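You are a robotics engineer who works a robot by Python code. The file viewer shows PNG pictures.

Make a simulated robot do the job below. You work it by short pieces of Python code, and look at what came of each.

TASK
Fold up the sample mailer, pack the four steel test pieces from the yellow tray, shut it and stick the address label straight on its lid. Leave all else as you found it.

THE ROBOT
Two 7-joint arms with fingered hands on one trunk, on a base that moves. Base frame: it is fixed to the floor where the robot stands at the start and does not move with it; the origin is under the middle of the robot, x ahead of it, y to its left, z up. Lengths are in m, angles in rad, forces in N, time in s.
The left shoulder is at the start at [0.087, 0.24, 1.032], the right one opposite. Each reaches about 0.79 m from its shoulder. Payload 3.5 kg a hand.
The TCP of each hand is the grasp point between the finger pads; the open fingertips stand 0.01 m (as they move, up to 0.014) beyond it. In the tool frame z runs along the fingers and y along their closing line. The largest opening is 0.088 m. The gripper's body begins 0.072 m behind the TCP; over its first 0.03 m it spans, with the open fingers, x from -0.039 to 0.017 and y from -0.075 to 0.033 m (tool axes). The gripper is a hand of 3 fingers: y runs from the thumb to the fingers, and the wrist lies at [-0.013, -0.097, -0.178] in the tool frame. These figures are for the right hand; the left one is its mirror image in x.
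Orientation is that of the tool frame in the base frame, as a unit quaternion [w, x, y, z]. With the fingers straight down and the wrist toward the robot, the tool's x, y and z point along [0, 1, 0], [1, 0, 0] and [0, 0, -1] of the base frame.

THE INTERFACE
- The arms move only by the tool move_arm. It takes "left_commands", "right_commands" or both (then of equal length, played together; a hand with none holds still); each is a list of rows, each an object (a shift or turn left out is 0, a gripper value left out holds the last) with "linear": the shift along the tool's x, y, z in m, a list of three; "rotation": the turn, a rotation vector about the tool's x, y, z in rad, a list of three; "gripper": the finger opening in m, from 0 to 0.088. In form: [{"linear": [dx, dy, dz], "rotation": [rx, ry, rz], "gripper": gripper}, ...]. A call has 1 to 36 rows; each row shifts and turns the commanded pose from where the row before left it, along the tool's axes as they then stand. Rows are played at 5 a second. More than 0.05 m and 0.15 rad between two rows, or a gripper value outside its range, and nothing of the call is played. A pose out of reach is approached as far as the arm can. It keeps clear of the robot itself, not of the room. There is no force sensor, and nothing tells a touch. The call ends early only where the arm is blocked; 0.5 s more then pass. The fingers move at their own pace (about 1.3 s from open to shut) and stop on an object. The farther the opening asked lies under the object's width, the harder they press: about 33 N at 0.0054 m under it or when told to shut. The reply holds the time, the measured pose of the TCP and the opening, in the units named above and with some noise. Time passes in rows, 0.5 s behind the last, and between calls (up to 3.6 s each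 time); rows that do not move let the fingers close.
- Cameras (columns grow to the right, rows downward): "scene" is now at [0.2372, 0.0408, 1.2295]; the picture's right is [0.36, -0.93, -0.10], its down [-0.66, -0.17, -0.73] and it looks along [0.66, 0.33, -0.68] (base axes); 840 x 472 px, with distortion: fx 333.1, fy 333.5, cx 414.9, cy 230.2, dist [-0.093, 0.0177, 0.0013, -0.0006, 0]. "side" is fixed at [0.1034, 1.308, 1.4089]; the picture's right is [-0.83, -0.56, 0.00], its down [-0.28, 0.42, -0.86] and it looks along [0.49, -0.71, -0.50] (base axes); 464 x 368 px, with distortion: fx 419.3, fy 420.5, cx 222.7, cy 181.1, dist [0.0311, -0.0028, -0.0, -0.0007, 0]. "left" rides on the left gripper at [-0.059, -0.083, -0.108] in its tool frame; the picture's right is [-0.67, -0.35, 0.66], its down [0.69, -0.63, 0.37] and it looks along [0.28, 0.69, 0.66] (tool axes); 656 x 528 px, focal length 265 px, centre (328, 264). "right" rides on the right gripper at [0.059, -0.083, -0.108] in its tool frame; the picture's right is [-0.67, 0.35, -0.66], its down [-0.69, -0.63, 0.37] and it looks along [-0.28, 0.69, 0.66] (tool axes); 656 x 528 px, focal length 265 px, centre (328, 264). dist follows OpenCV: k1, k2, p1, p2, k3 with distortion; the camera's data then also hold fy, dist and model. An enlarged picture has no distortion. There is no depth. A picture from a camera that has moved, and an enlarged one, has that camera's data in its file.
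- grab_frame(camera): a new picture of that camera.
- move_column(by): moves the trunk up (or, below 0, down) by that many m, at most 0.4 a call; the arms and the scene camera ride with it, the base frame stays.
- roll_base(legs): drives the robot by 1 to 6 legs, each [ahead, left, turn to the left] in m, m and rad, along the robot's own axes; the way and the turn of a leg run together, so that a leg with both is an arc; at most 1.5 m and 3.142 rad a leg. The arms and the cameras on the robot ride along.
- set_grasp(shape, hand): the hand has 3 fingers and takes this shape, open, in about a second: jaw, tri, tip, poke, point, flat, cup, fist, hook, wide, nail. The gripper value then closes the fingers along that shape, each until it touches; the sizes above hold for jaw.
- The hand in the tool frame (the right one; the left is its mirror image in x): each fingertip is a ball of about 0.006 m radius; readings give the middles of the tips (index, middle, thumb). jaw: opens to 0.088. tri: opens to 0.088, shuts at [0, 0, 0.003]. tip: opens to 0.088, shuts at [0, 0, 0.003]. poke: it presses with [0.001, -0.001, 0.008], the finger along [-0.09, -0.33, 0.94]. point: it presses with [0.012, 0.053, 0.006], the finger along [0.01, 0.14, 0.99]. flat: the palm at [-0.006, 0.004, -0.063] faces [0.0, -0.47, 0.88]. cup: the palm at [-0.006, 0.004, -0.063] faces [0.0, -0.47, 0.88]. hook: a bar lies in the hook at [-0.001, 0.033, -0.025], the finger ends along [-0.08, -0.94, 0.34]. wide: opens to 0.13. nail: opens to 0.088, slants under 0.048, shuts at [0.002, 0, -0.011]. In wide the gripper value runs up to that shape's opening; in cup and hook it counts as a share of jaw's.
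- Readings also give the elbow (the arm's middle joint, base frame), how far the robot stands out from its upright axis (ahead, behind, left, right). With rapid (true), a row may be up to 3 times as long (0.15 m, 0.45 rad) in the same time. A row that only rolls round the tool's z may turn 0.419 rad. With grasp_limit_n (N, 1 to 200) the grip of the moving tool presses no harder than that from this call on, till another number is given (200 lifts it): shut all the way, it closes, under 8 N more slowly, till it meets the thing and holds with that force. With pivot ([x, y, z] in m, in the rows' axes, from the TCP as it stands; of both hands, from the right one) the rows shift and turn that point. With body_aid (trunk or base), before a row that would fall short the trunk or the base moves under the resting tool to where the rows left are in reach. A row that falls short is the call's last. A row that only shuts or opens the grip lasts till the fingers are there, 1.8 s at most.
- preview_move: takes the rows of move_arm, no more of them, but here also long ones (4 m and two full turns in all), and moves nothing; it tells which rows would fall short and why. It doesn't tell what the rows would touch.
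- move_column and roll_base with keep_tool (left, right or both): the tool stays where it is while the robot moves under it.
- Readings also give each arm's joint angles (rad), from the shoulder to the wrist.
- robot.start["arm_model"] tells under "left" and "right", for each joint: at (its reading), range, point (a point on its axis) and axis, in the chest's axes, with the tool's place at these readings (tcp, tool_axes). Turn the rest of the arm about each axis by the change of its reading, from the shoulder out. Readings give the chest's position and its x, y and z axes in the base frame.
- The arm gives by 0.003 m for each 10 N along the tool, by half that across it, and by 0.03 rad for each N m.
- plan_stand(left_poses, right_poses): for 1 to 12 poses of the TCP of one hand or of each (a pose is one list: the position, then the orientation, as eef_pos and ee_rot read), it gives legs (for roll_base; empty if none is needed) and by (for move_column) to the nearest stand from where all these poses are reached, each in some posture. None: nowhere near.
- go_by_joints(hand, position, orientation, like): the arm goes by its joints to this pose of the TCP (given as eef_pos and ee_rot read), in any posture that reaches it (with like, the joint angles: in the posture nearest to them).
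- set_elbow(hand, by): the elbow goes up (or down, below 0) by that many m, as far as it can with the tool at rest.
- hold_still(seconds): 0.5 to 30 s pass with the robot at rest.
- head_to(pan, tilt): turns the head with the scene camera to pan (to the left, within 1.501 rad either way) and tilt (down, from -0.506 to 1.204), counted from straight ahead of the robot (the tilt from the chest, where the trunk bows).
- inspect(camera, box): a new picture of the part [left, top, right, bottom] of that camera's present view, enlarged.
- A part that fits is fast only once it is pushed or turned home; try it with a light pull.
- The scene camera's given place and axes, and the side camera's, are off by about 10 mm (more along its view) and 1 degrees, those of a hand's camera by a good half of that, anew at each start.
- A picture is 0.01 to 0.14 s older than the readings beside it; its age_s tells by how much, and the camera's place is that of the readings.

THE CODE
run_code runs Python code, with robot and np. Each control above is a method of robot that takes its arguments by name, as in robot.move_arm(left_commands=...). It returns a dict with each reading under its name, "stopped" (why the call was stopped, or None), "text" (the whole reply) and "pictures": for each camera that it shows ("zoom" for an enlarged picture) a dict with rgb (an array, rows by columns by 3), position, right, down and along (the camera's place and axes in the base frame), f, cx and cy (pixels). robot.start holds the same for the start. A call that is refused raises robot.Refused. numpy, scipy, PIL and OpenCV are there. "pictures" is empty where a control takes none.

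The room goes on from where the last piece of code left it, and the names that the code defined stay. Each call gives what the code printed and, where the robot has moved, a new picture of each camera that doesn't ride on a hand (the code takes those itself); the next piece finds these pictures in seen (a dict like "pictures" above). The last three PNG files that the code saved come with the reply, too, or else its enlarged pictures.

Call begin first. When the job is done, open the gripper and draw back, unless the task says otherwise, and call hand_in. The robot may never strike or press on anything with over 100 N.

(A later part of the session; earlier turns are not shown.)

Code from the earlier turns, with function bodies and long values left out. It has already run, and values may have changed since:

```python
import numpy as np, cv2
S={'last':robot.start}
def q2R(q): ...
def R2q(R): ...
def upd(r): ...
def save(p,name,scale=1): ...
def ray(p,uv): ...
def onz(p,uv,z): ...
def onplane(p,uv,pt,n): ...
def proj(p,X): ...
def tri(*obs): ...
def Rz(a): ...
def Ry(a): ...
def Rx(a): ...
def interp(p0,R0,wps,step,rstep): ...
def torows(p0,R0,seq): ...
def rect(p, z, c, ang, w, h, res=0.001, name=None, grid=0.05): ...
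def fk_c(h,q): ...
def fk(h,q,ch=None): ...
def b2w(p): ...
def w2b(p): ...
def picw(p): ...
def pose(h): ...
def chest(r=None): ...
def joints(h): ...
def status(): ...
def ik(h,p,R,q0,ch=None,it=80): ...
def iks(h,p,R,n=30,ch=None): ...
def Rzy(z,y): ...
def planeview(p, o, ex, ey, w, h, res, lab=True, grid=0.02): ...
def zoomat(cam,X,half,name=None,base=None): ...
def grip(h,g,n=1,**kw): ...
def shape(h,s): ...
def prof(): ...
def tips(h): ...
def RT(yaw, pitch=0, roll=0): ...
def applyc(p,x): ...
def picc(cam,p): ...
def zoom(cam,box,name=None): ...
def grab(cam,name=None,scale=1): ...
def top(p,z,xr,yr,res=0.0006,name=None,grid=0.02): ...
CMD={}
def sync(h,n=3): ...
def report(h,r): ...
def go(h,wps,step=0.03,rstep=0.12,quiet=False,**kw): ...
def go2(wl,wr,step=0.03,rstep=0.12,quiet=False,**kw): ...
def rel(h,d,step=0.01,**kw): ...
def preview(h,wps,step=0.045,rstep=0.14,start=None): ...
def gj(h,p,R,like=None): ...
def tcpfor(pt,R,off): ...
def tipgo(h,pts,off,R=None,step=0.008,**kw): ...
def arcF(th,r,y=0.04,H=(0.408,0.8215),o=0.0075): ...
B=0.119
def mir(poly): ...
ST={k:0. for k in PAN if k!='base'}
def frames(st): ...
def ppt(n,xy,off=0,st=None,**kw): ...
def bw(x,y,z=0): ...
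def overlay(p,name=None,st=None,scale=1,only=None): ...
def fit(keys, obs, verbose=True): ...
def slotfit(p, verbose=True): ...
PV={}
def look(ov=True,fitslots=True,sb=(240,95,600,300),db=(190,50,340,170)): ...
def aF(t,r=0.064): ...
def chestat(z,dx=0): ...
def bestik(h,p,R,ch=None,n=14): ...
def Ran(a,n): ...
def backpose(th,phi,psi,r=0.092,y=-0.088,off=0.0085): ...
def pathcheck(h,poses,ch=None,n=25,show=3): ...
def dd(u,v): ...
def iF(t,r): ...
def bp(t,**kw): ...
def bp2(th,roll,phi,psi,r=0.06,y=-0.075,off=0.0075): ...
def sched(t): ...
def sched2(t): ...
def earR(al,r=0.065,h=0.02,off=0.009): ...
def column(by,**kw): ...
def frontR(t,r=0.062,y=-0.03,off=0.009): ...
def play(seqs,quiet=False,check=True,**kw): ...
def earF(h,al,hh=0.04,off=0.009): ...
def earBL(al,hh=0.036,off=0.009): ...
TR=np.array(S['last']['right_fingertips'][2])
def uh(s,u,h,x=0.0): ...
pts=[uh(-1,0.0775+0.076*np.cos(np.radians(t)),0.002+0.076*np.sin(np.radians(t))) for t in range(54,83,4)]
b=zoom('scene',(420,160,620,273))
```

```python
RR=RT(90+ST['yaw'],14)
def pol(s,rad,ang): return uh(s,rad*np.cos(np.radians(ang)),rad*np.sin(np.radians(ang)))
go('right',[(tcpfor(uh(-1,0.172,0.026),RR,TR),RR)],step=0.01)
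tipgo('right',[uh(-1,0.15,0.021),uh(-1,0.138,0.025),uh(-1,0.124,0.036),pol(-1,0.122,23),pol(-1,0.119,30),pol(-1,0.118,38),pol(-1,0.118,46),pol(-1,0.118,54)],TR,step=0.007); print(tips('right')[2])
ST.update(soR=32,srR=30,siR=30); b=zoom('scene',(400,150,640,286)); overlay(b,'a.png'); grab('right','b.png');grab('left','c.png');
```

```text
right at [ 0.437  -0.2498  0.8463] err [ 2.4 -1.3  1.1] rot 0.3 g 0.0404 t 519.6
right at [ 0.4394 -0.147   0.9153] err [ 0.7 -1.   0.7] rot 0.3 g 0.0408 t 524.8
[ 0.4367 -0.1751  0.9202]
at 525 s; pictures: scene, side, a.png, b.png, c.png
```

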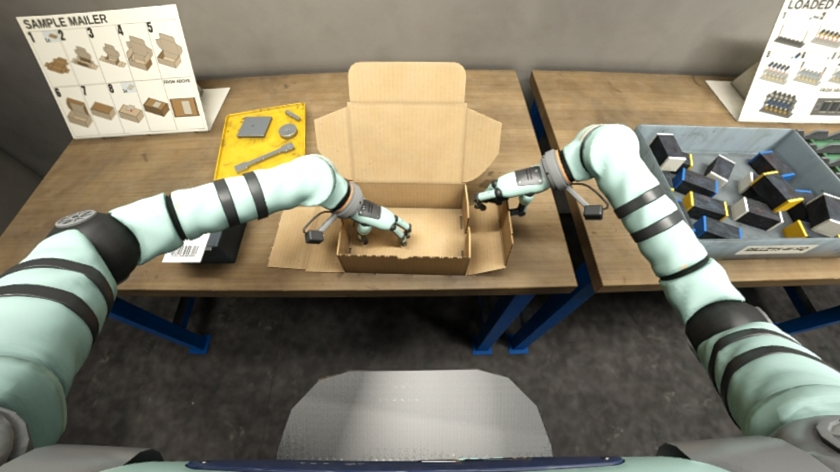

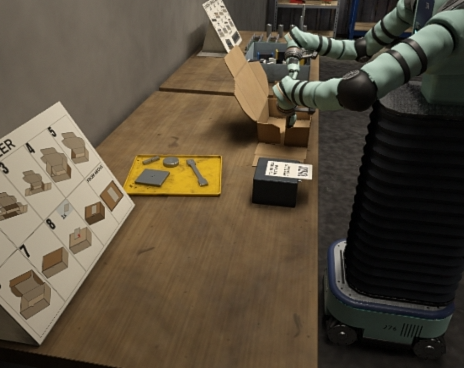

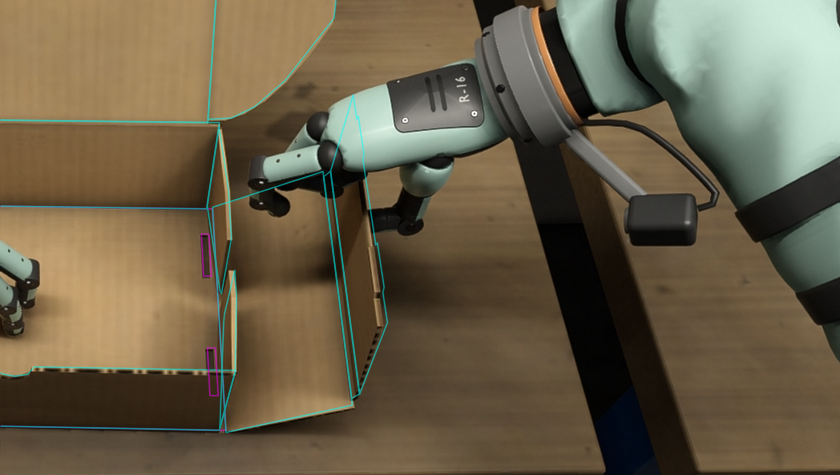

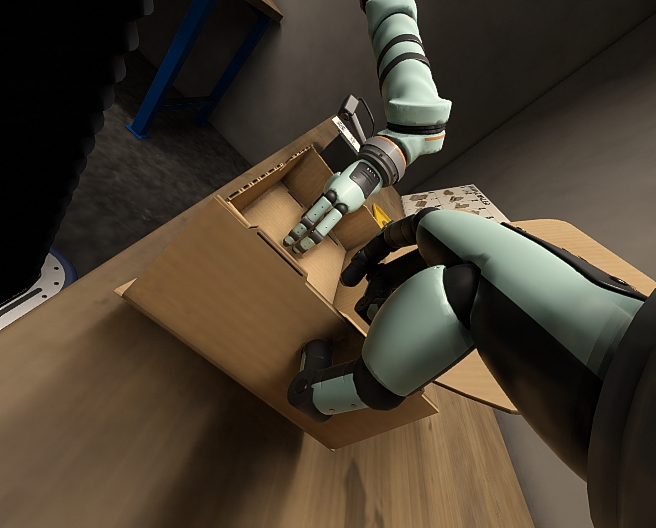

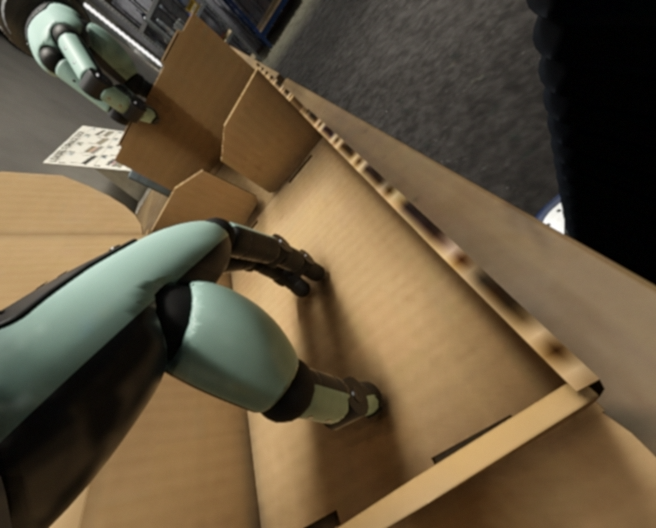

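```python
tipgo('right',[pol(-1,0.119,a) for a in range(60,112,5)],TR,step=0.011); print(tips('right')[2])
ST.update(soR=87,srR=31,siR=31); b=zoom('scene',(370,150,590,275)); overlay(b,'a.png'); grab('right','b.png');grab('left','c.png');
```

```text
right at [ 0.445  -0.0381  0.931 ] err [ 1.9 -2.1  0. ] rot 0.3 g 0.0418 t 528.3
[ 0.4403 -0.0668  0.9365]
at 528 s; pictures: scene, side, a.png, b.png, c.png
```

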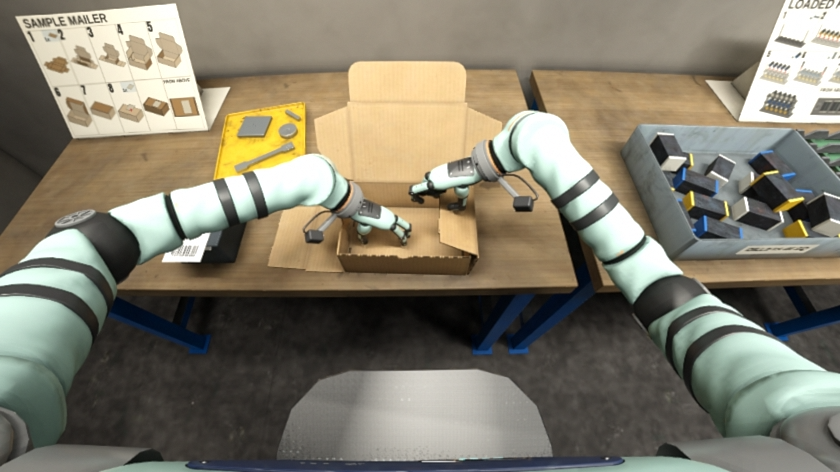

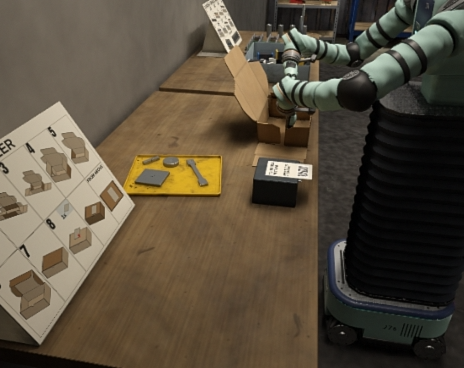

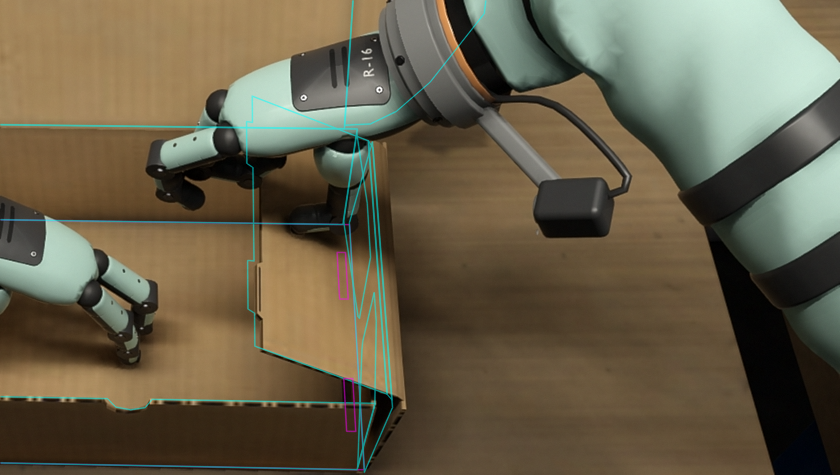

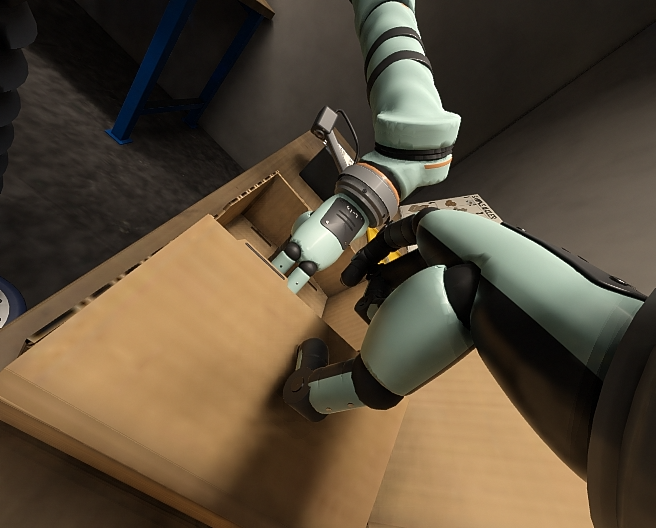

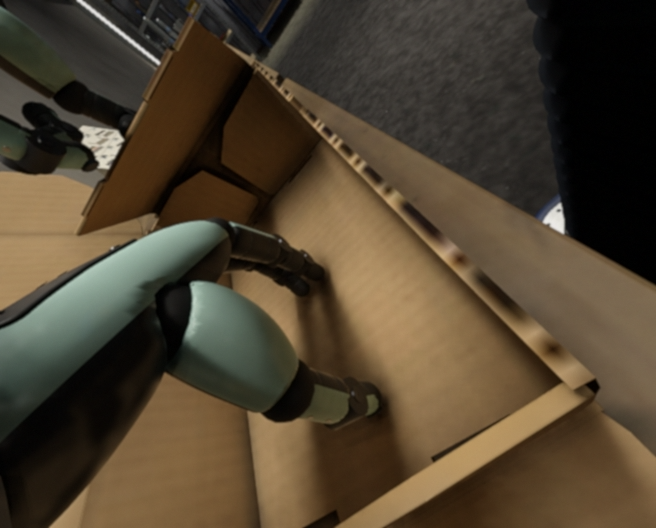

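```python
tipgo('right',[uh(-1,-0.050,0.108),uh(-1,-0.058,0.098),uh(-1,-0.063,0.088),uh(-1,-0.064,0.080)],TR,step=0.006); print(tips('right')[2])
ST.update(soR=89,srR=46,siR=46); b=zoom('scene',(370,150,590,275)); overlay(b,'c.png')
tipgo('right',[uh(-1,-0.055,0.10),uh(-1,-0.03,0.12),uh(-1,0.01,0.125),uh(-1,0.05,0.125),uh(-1,0.08,0.13),uh(-1,0.10,0.19)],TR,step=0.015)
ST.update(soR=55,srR=22,siR=22); b=zoom('scene',(370,150,590,275)); overlay(b,'a.png'); grab('left','b.png');
```

```text
right at [ 0.4453 -0.0151  0.8991] err [ 1.3 -2.4 -0.1] rot 0.3 g 0.0417 t 530.6
[ 0.4397 -0.044   0.9048]
right at [ 0.4384 -0.1773  1.0087] err [ 0.9 -0.7 -0.5] rot 0.4 g 0.0409 t 534.9
at 535 s; pictures: scene, side, c.png, a.png, b.png
```

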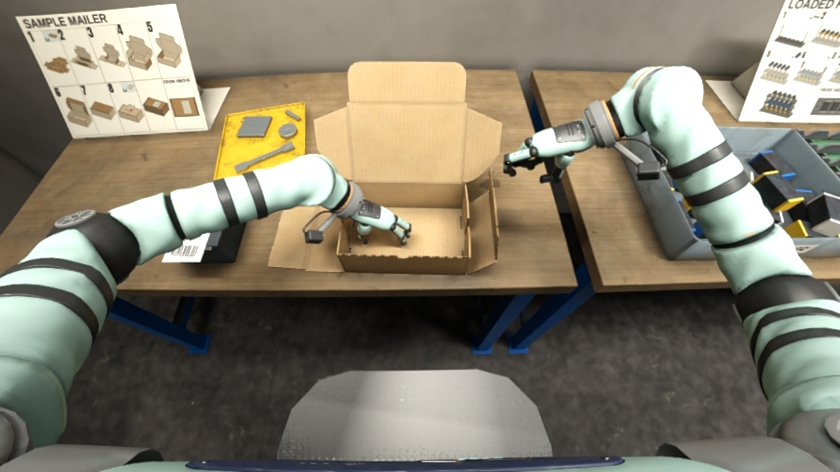

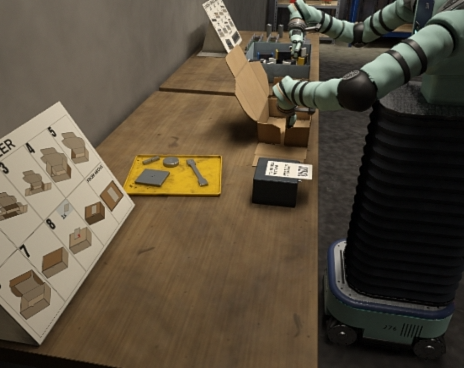

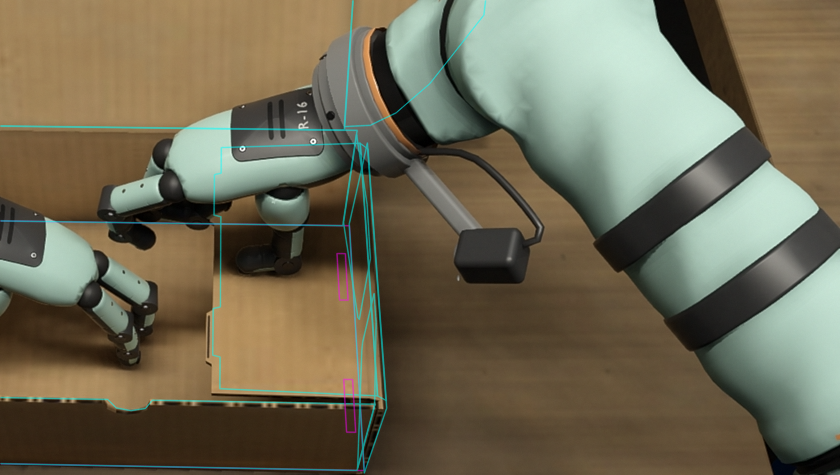

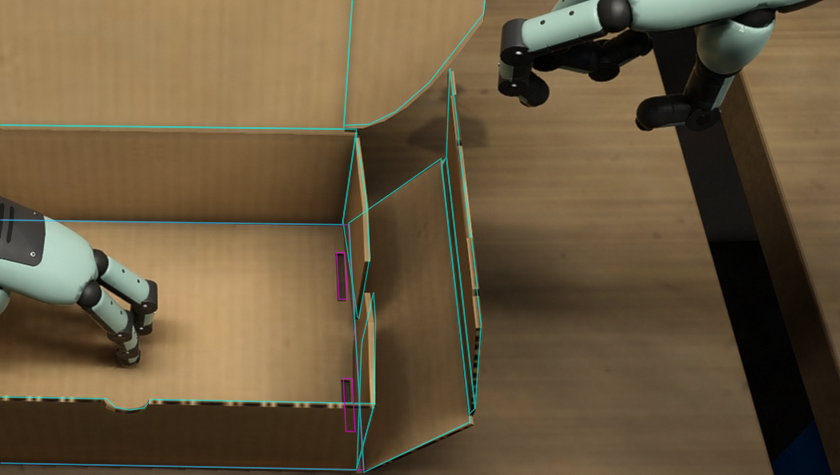

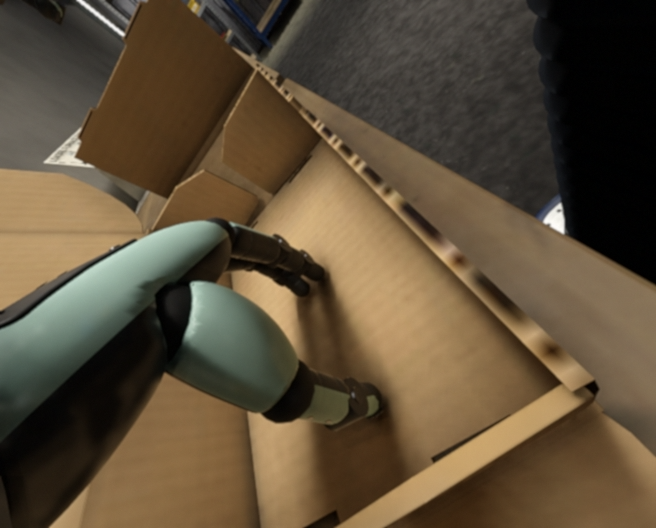

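```python
shape('right','jaw')
def pinch(s,T,F,x=0.0):
    T=np.array(T);F=np.array(F); d=F-T; pit=np.degrees(np.arctan2(d[1],-d[0])); g=min(0.088,np.linalg.norm(d)-0.012)
    R=RT(-s*90+ST['yaw'],pit); c=(T+F)/2
    return uh(s,c[0],c[1],x)-R@np.array([0,0,0.002]),R,g
def byF(s,F,pit,g=0.088,x=0.0):
    d=(g+0.012)*np.array([-np.cos(np.radians(pit)),np.sin(np.radians(pit))]); return pinch(s,np.array(F)-d,F,x)
def Fpol(rad,ang): return rad*np.array([np.cos(np.radians(ang)),np.sin(np.radians(ang))])
def Fin(be,r): 
    b=np.radians(be); return np.array([-0.0065,0.075])+r*np.array([-np.cos(b),-np.sin(b)])+0.009*np.array([-np.sin(b),np.cos(b)])
s=-1
p,R,g=byF(s,(0.075,0.112),42)
go('right',[(p+[0,-0.01,0.07],R,0.088),(p,R)],step=0.025); print(tips('right'))
path=[byF(s,Fpol(0.118,a),np.interp(a,[64,112],[42,36]))[:2] for a in range(64,113,6)]
go('right',path,step=0.012); print(tips('right'))
ST.update(soR=85,srR=35,siR=35); b=zoom('scene',(370,150,590,275)); overlay(b,'a.png'); grab('right','b.png');
```

```text
right at [ 0.4365 -0.2212  0.9026] err [ 1.2 -2.3 -0.4] rot 0.1 g 0.0878 t 538.7
[[ 0.4333 -0.1831  0.934 ]
 [ 0.4461 -0.1825  0.9337]
 [ 0.4346 -0.2582  0.8686]]
right at [ 0.4409 -0.1034  0.9045] err [ 1.1 -0.5 -0.1] rot 0.1 g 0.0878 t 542.9
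[[ 0.4379 -0.0622  0.9317]
 [ 0.4515 -0.0601  0.932 ]
 [ 0.4389 -0.1438  0.8746]]
at 543 s; pictures: scene, side, a.png, b.png
```

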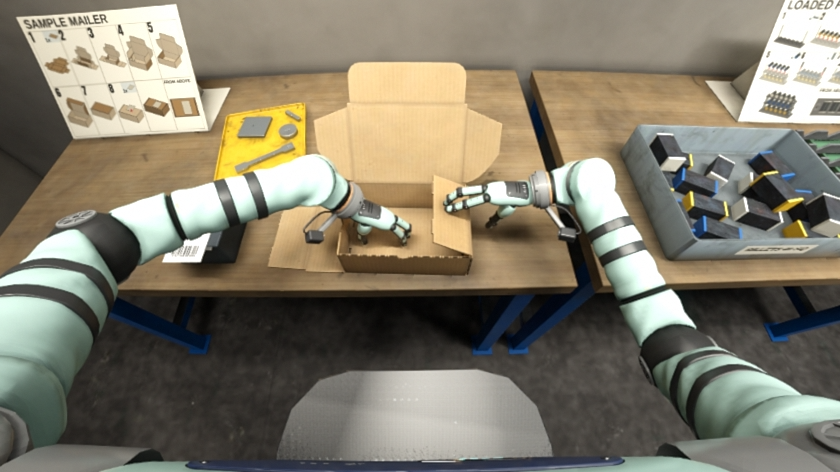

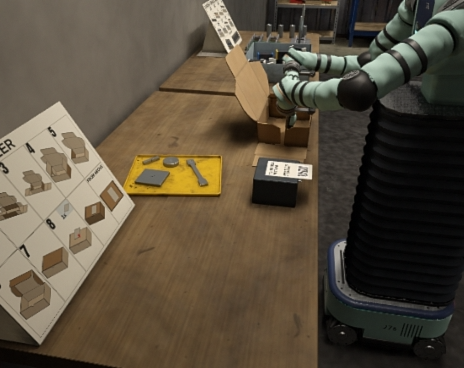

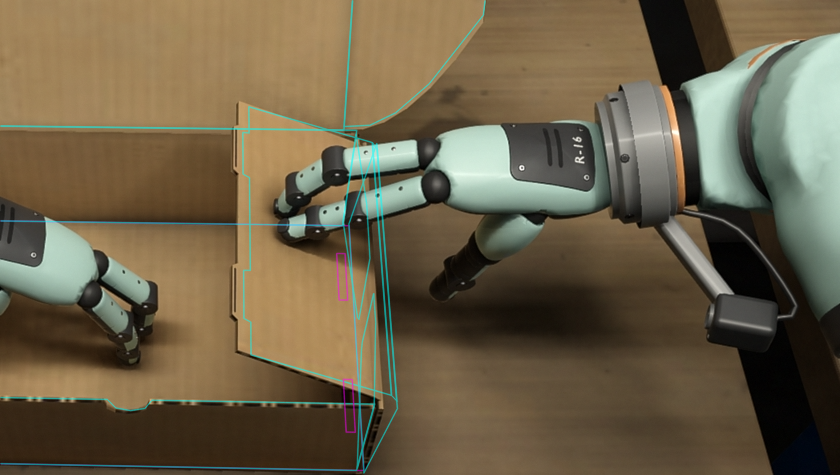

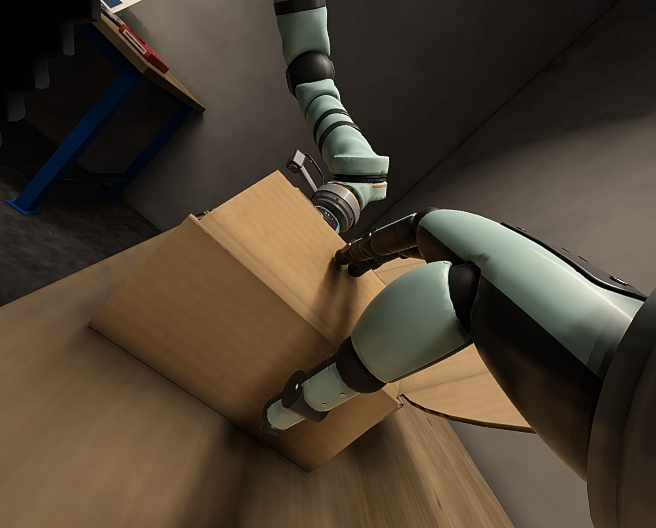

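```python
def pgo(h,s,steps,step=0.006,x=0.0,**kw):
    seq=[];p0,R0=CMD[h]
    for T,F in steps:
        p,R,g=pinch(s,T,F,x); sub=interp(p0,R0,[(p,R)],step,0.06)
        k=len(sub)//2
        sub=[(a,b,g if i==k else None) for i,(a,b,_) in enumerate(sub)]
        seq+=sub; p0,R0=p,R
    r=play({h:seq},**kw); return r
def uhtips(h,s):
    T=(tips(h)-bw(0,0,0.823))@Rz(ST['yaw']); return np.c_[s*T[:,1]-B,T[:,2],T[:,0]].round(4)
pgo('right',-1,[((0.022,0.05),(-0.054,0.098)),((0.0095,0.05),Fin(0,0.052)),((0.0085,0.048),Fin(18,0.052)),((0.0085,0.046),Fin(35,0.051))]); print(uhtips('right',-1))
ST.update(soR=90,srR=62,siR=62); b=zoom('scene',(370,150,590,275)); overlay(b,'a.png'); grab('right','b.png'); grab('left','c.png');
```

```text
right at [ 0.4435 -0.0839  0.8757] err [ 2.9 -0.7  1.2] rot 0.6 g 0.0298 t 545.8
[[-0.0588  0.053  -0.0024]
 [-0.055   0.0532  0.0119]
 [-0.0021  0.0457  0.0042]]
at 548 s; pictures: scene, side, a.png, b.png, c.png
```

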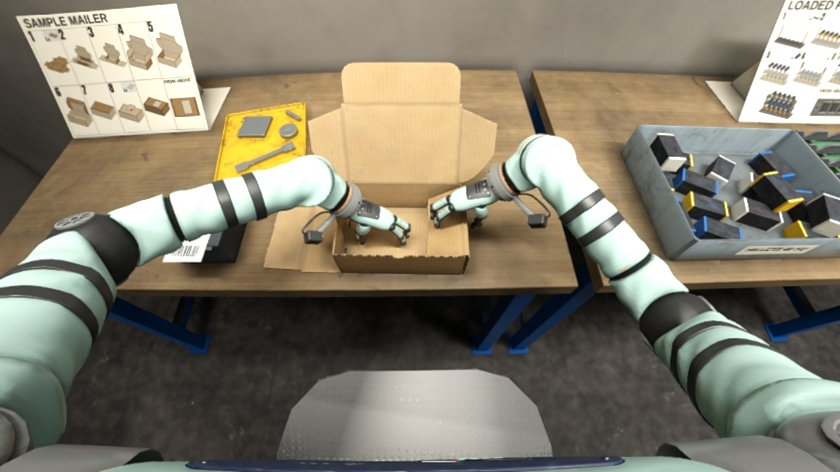

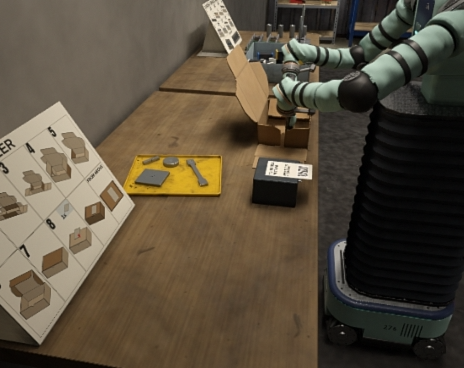

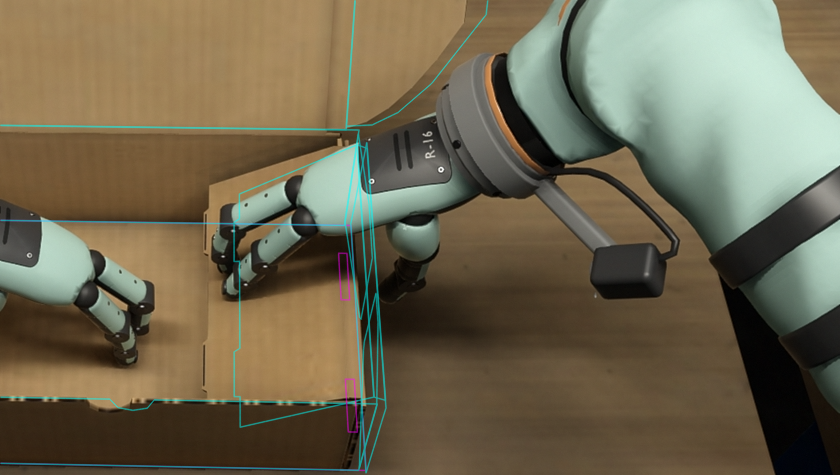

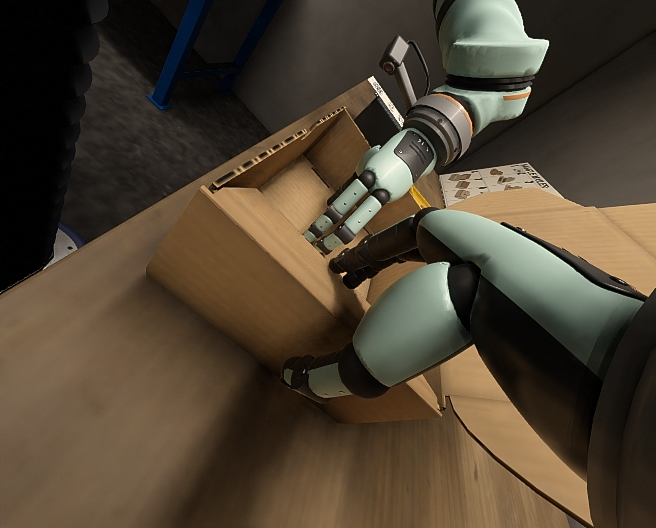

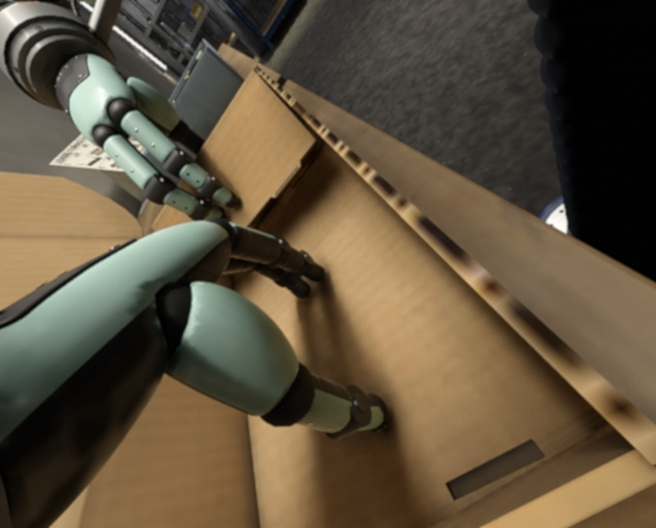

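```python
ST.update(y=ST['y']+0.009,yaw=-1.3,srR=60,siR=60)
look(sb=(250,150,520,303),db=(230,70,350,170),fitslots=False)
print(S['last']['right_fingertips'],S['last']['right_gripper_width']); print(tips('left'))
```

```text
[[0.0053, 0.0369, 0.004], [-0.009, 0.0331, 0.0035], [-0.0012, -0.0203, 0.0047]] 0.0298
[[0.4284 0.0229 0.8268]
 [0.4431 0.0244 0.8292]
 [0.4333 0.1049 0.8285]]
at 549 s; pictures: a.png, b.png
```

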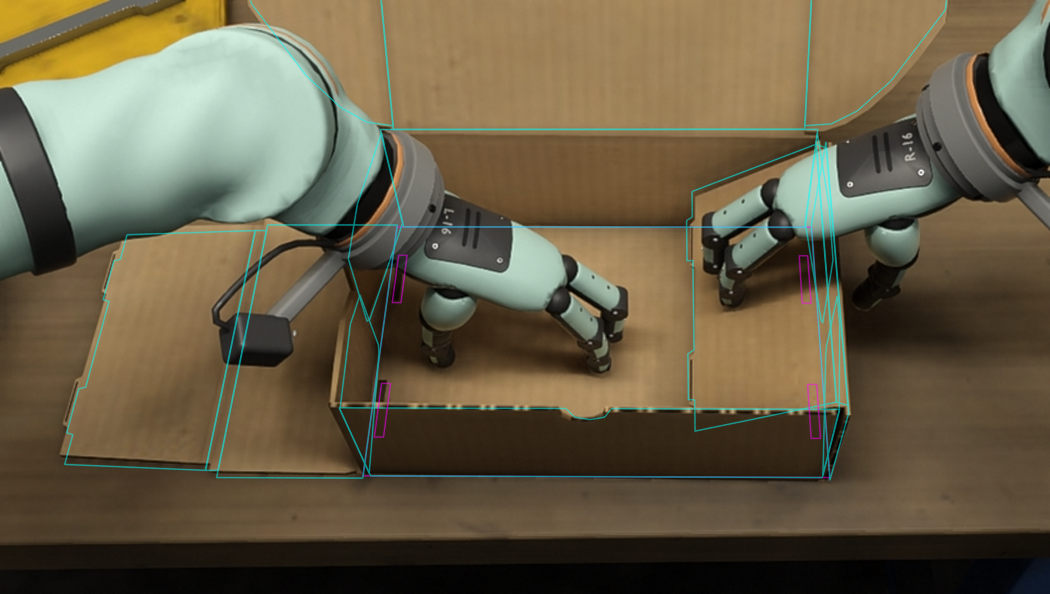

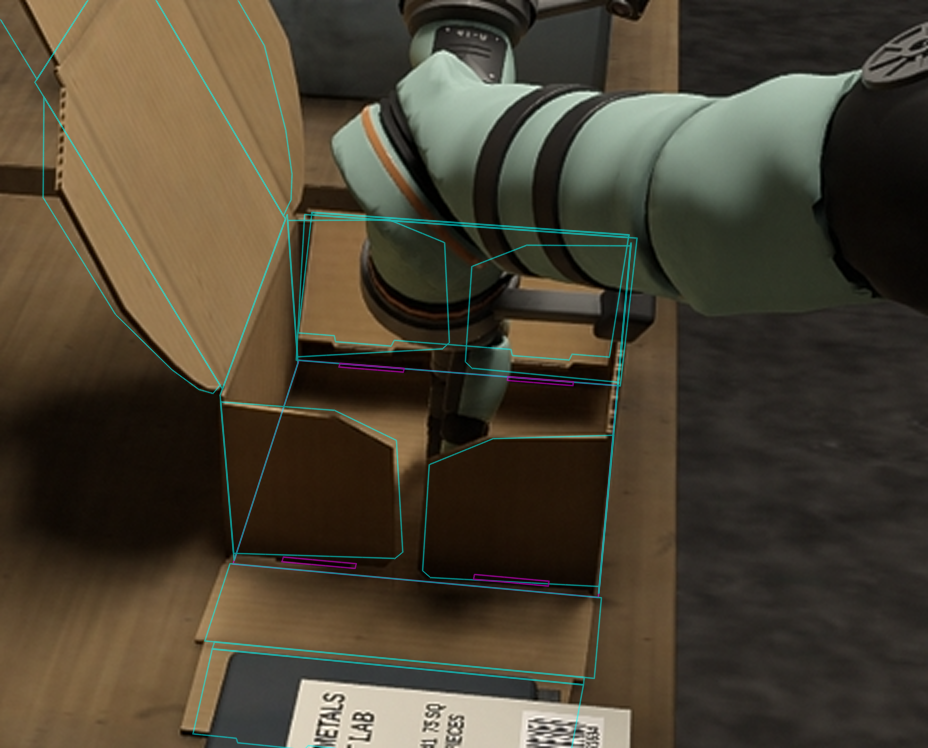

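```python
k=1.25
fit(['x','y','yaw'],[(PV['a'],'siL',(-0.072,0.274,0.0015),(61/k,455/k)),(PV['a'],'soL',(-0.079,0.194,0.0015),(217/k,470/k)),(PV['b'],'soL',(0.079,0.194,0.0015),(195/2,640/2)),(PV['b'],'siL',(0.072,0.274,0.0015),(181/2,730/2)),(PV['a'],'front',(-.1405,0,0),(586/k,417/k))])
print(uhtips('right',-1))
def tcp_uh(h,s):
    T=(pose(h)[0]-bw(0,0,0.823))@Rz(ST['yaw']); C=(CMD[h][0]-bw(0,0,0.823))@Rz(ST['yaw']); return np.array([s*T[1]-B,T[2],T[0]]),np.array([s*C[1]-B,C[2],C[0]])
print(tcp_uh('right',-1))
R=RT(90+ST['yaw'],3)
go('right',[(uh(-1,-0.0125,0.044,-0.001),R,0.032)],step=0.004); print(uhtips('right',-1),S['last']['right_fingertips'])
ST.update(srR=75,siR=75); look(sb=(250,150,520,303),db=(230,70,350,170),fitslots=False); grab('left','c.png');
```

```text
{'x': 0.4464, 'y': 0.0232, 'yaw': -1.7368} res mm [ 0.6  0.3 -1.8 -0.2  0.3 -1.6  0.3 -0.5  0.1 -0.8]
[[-0.049   0.053  -0.0046]
 [-0.045   0.0532  0.0097]
 [ 0.0078  0.0457  0.0015]]
(array([-0.0118,  0.0527,  0.0004]), array([-0.0124,  0.0515, -0.0025]))
right at [ 0.4448 -0.0837  0.8663] err [ 2.7 -0.5 -0.7] rot 0.3 g 0.0501 t 550.1
[[-0.0485  0.0425 -0.0026]
 [-0.0478  0.0425  0.0114]
 [ 0.0134  0.039   0.0008]] [[0.0042, 0.0364, 0.0028], [-0.0098, 0.0356, 0.0028], [0.0009, -0.0256, 0.0029]]
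at 551 s; pictures: scene, side, a.png, b.png, c.png
```

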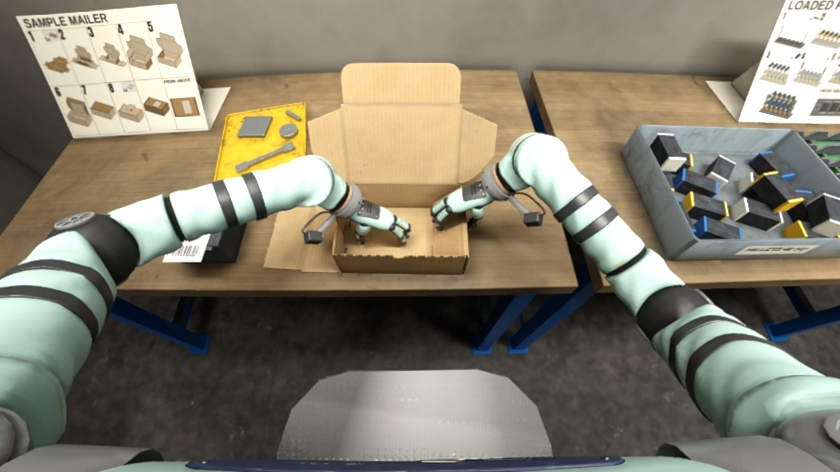

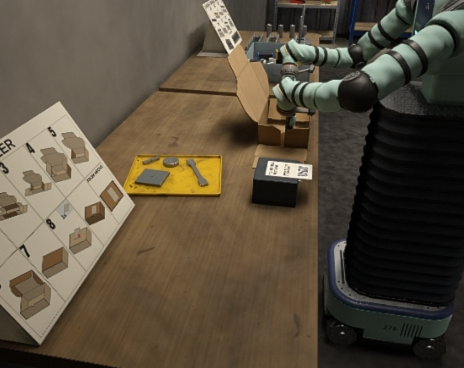

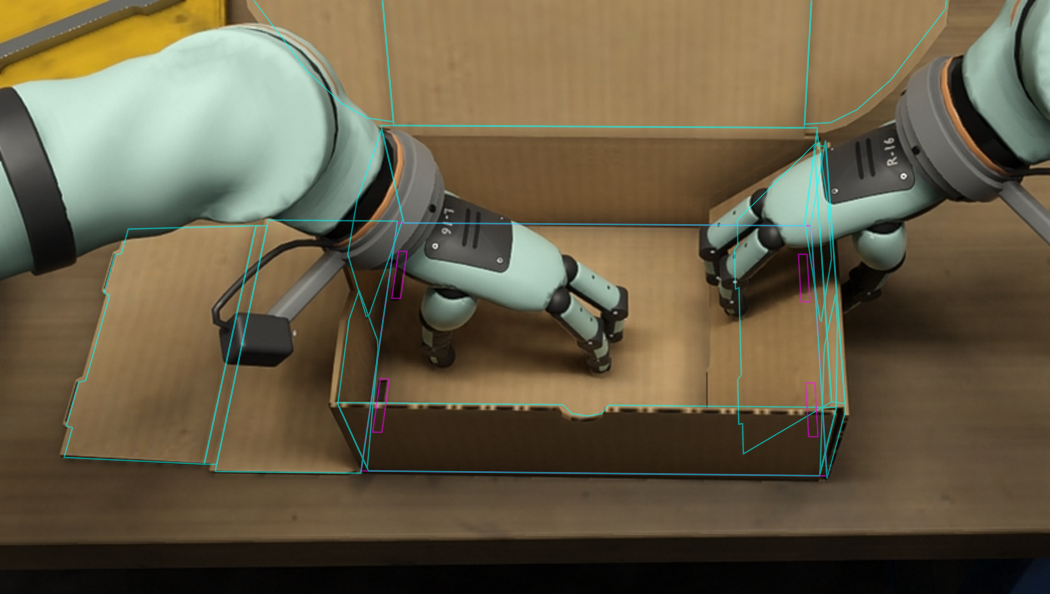

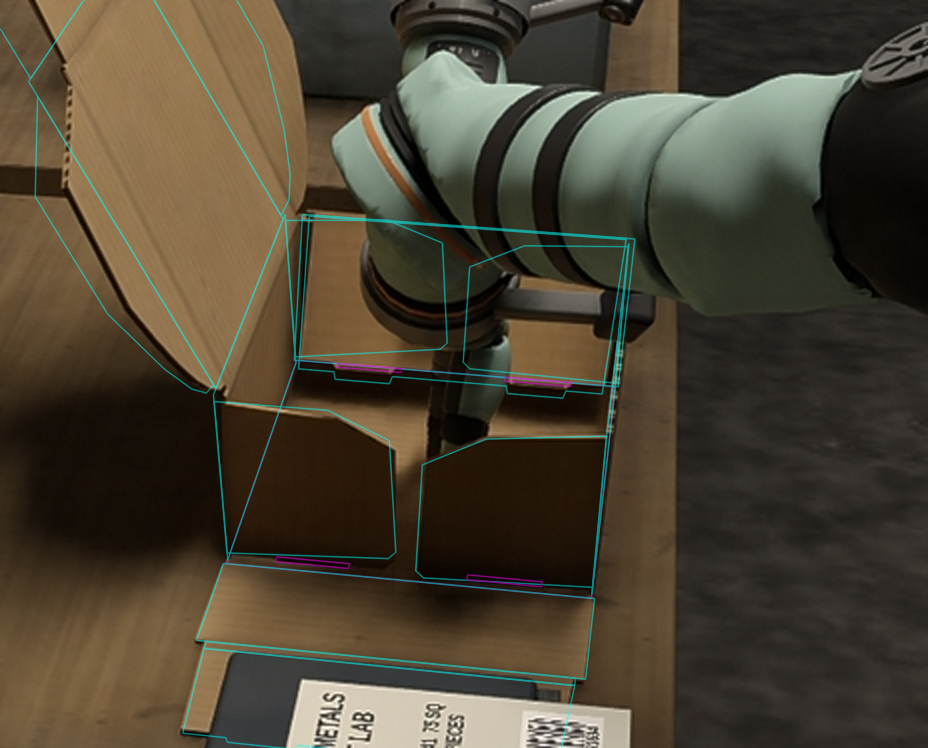

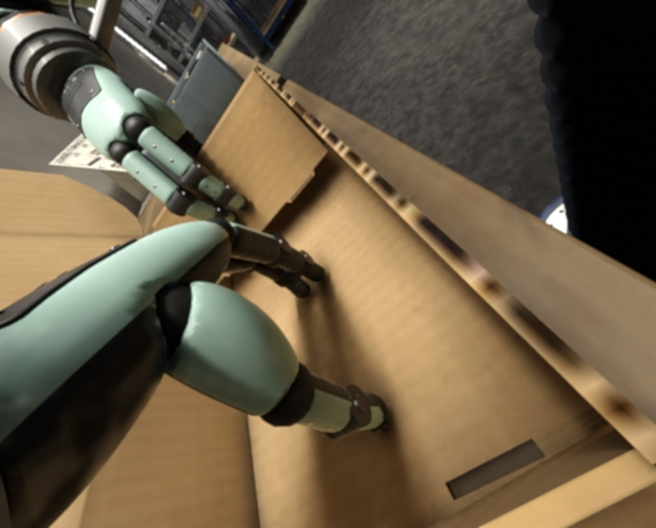

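```python
print(S['last']['right_fingertips'],S['last']['right_gripper_width'])
for i in range(3):
    grip('right',0.0,grasp_limit_n=20); print(S['last']['right_fingertips'],S['last']['right_gripper_width'],S['last']['t']); report('right',S['last'])
ST.update(back=88,x=0.4455); look(sb=(250,150,520,303),db=(230,70,350,170),fitslots=False); grab('left','c.png');
```

```text
[[0.0042, 0.0364, 0.0028], [-0.0098, 0.0356, 0.0028], [0.0009, -0.0256, 0.0029]] 0.0501
[[0.0054, 0.0285, 0.0021], [-0.0088, 0.0286, 0.0031], [0.0009, -0.017, 0.0021]] 0.0365 551.6
right at [ 0.445  -0.0852  0.867 ] err [ 2.9 -2.  -0. ] rot 0.2 g 0.0365 t 551.6
[[0.0053, 0.0188, 0.0035], [-0.0091, 0.0216, 0.0024], [0.0013, -0.0129, 0.0014]] 0.0264 552.7
right at [ 0.445  -0.0877  0.8647] err [ 2.9 -4.6 -2.3] rot 0.2 g 0.0264 t 552.7
[[0.0037, 0.0169, 0.0031], [-0.0088, 0.0168, 0.0017], [0.001, -0.0103, 0.001]] 0.0211 553.4
right at [ 0.4446 -0.0885  0.8663] err [ 2.4 -5.3 -0.7] rot 0.2 g 0.0211 t 553.4
at 553 s; pictures: scene, side, a.png, b.png, c.png
```

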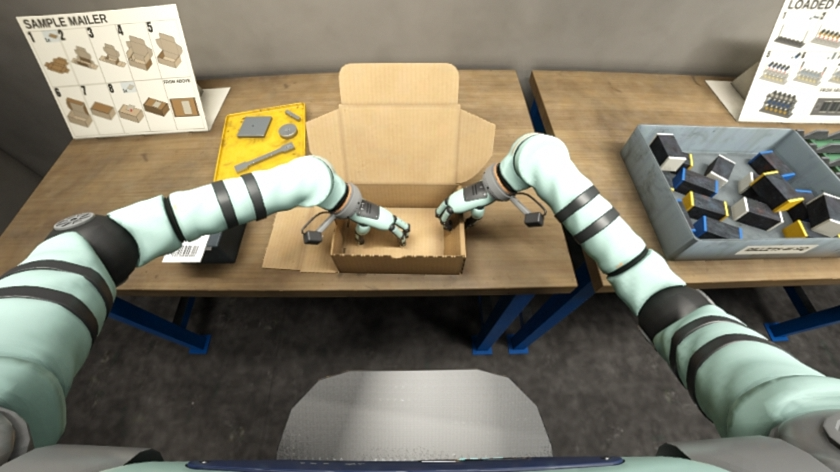

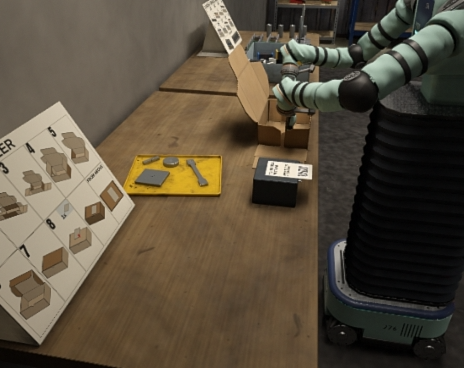

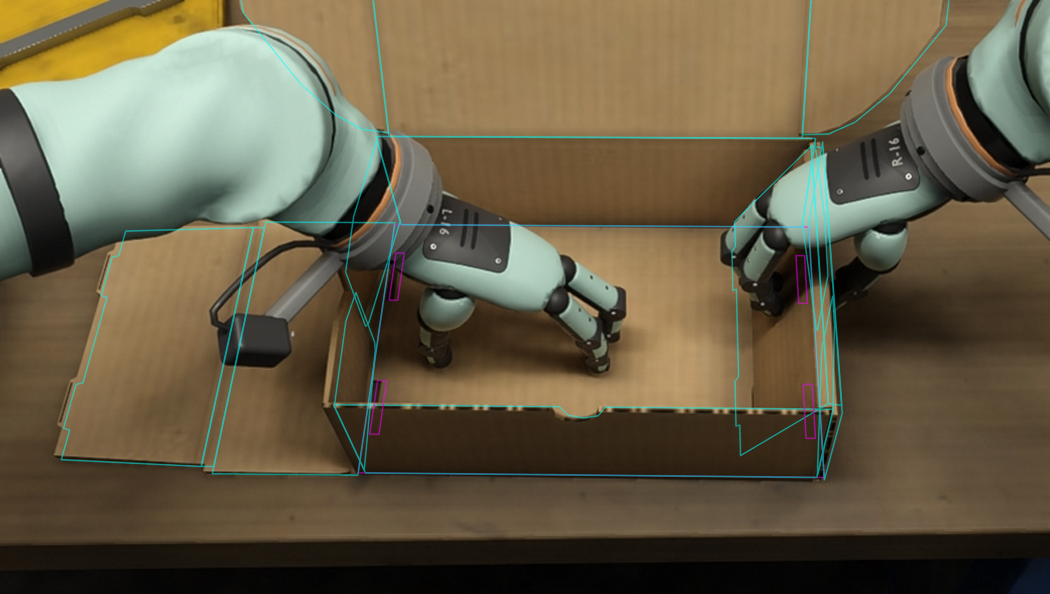

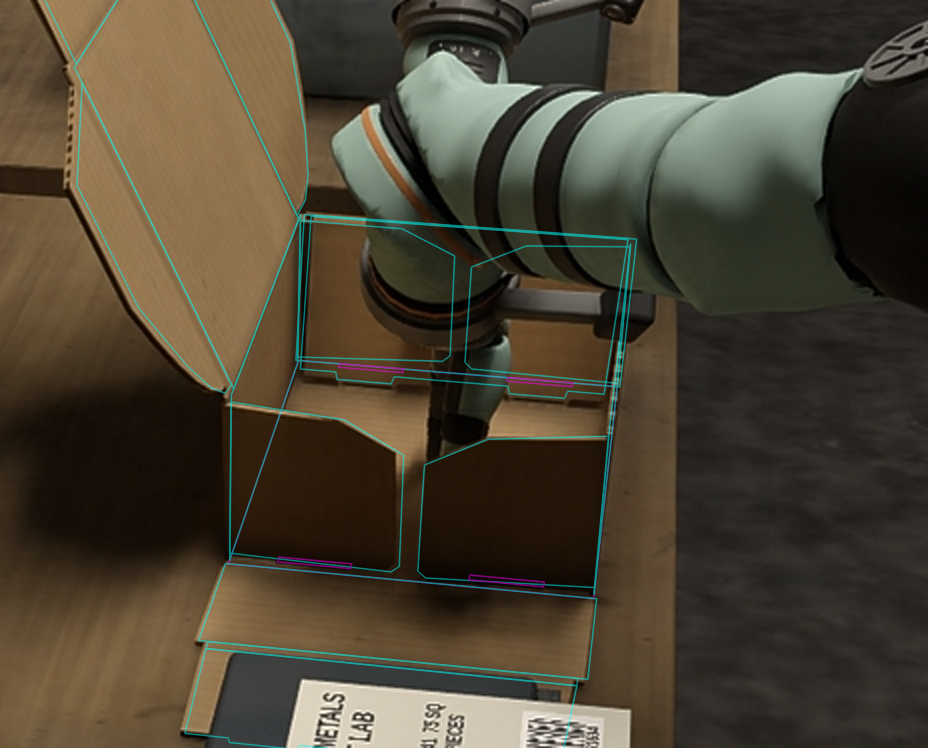

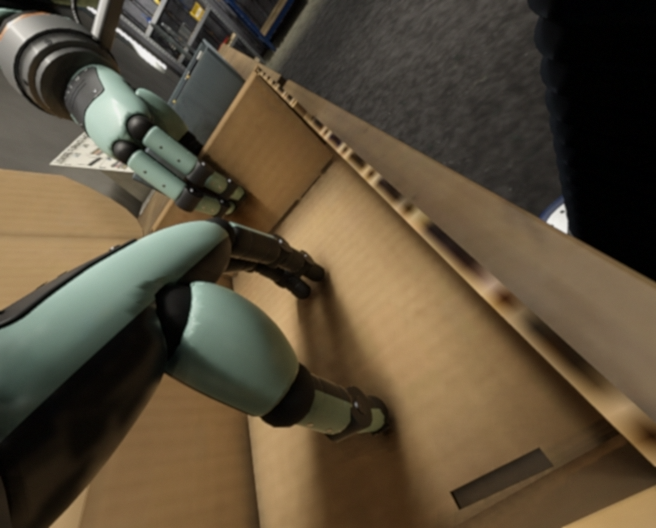

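```python
ST['y']+=0.002
go('right',[(uh(-1,-0.0045,0.042,-0.001),RT(90+ST['yaw'],1))],step=0.003); print(S['last']['right_fingertips'],S['last']['right_gripper_width'])
for i in range(4):
    grip('right',0.0,grasp_limit_n=20); print(S['last']['right_fingertips'],S['last']['right_gripper_width'],S['last']['t']); report('right',S['last'])
ST.update(srR=90,siR=90); look(sb=(250,150,520,303),db=(230,70,350,170),fitslots=False); zoomat('left',uh(-1,-0.006,0.02),130,'c.png');
```

```text
right at [ 0.4432 -0.09    0.8675] err [ 2.2 -0.8  2.5] rot 0.4 g 0.0207 t 554.3
[[0.0054, 0.017, 0.003], [-0.0085, 0.0184, 0.0018], [-0.0003, -0.0087, 0.0014]] 0.0207
[[0.0054, 0.017, 0.003], [-0.0095, 0.0189, 0.0015], [-0.0003, -0.0087, 0.0014]] 0.0209 554.6
right at [ 0.4431 -0.09    0.8674] err [ 2.1 -0.8  2.4] rot 0.4 g 0.0209 t 554.6
[[0.0054, 0.017, 0.003], [-0.0095, 0.0189, 0.0015], [-0.0003, -0.0087, 0.0014]] 0.0209 554.9
right at [ 0.4431 -0.09    0.8673] err [ 2.1 -0.8  2.3] rot 0.4 g 0.0209 t 554.9
[[0.0054, 0.017, 0.003], [-0.0095, 0.0189, 0.0015], [-0.0003, -0.0087, 0.0014]] 0.0209 555.2
right at [ 0.4431 -0.09    0.8673] err [ 2.1 -0.8  2.3] rot 0.4 g 0.0209 t 555.2
[[0.0054, 0.017, 0.003], [-0.0095, 0.0189, 0.0015], [-0.0003, -0.0087, 0.0014]] 0.0209 555.5
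right at [ 0.4431 -0.09    0.8673] err [ 2.1 -0.8  2.3] rot 0.4 g 0.0209 t 555.5
at 556 s; pictures: scene, side, a.png, b.png, c.png
```

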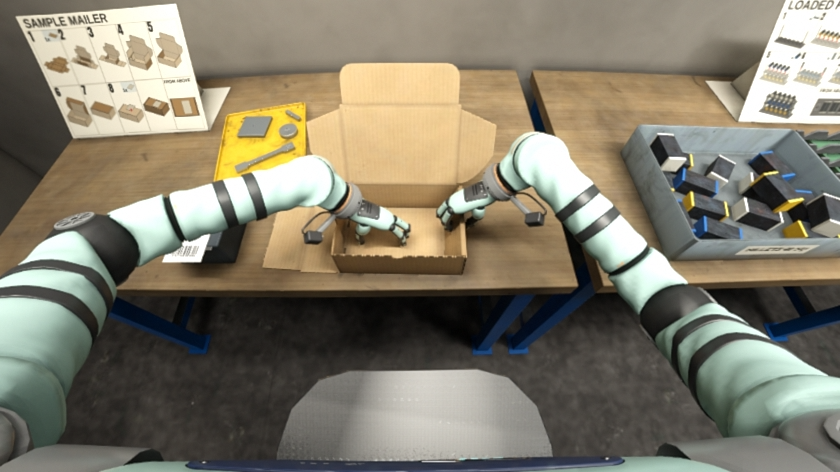

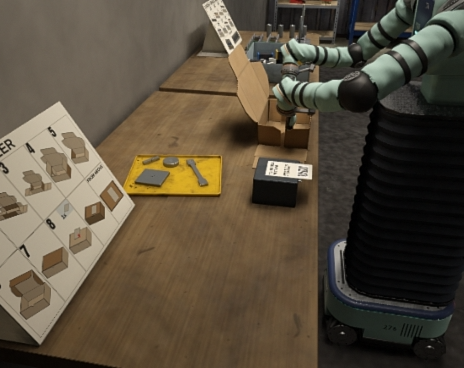

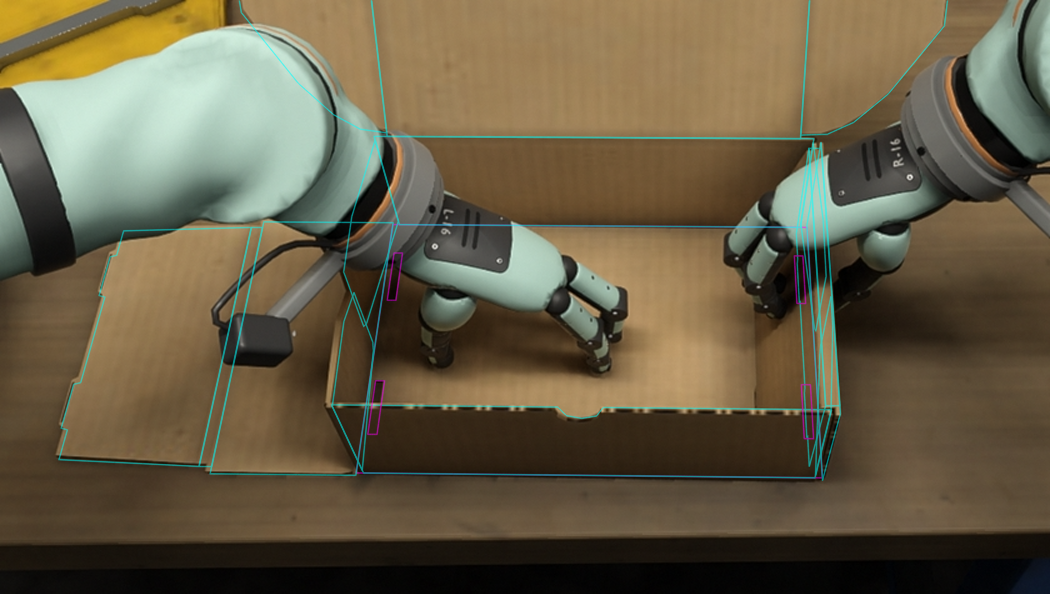

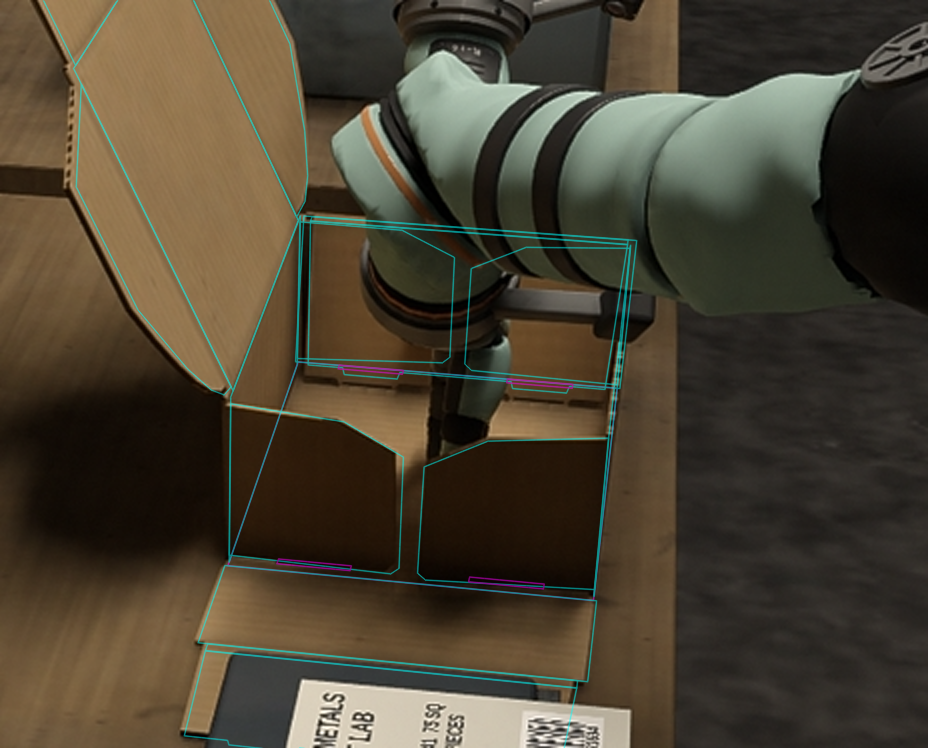

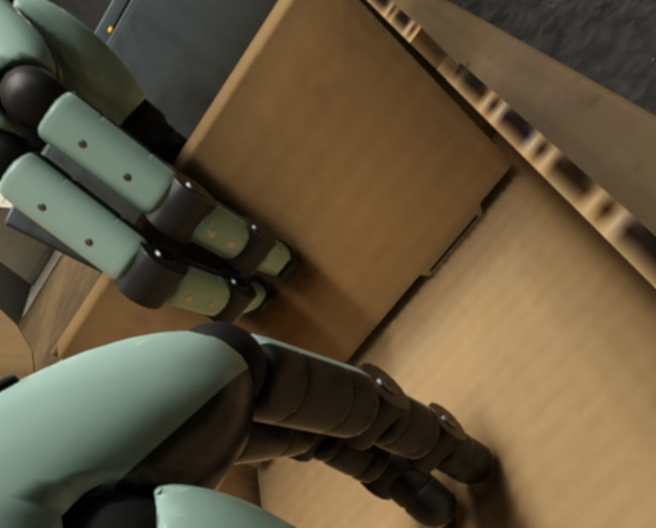

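```python
b=zoomat('side',uh(-1,-0.025,0.008),26); save(b,'a.png',2)
save(zoomat('left',uh(-1,-0.025,0.003,-0.04),55),'b.png')
save(zoomat('scene',uh(-1,-0.01,0.04,0),55),'c.png')
```

```text
at 556 s; pictures: a.png, b.png, c.png
```

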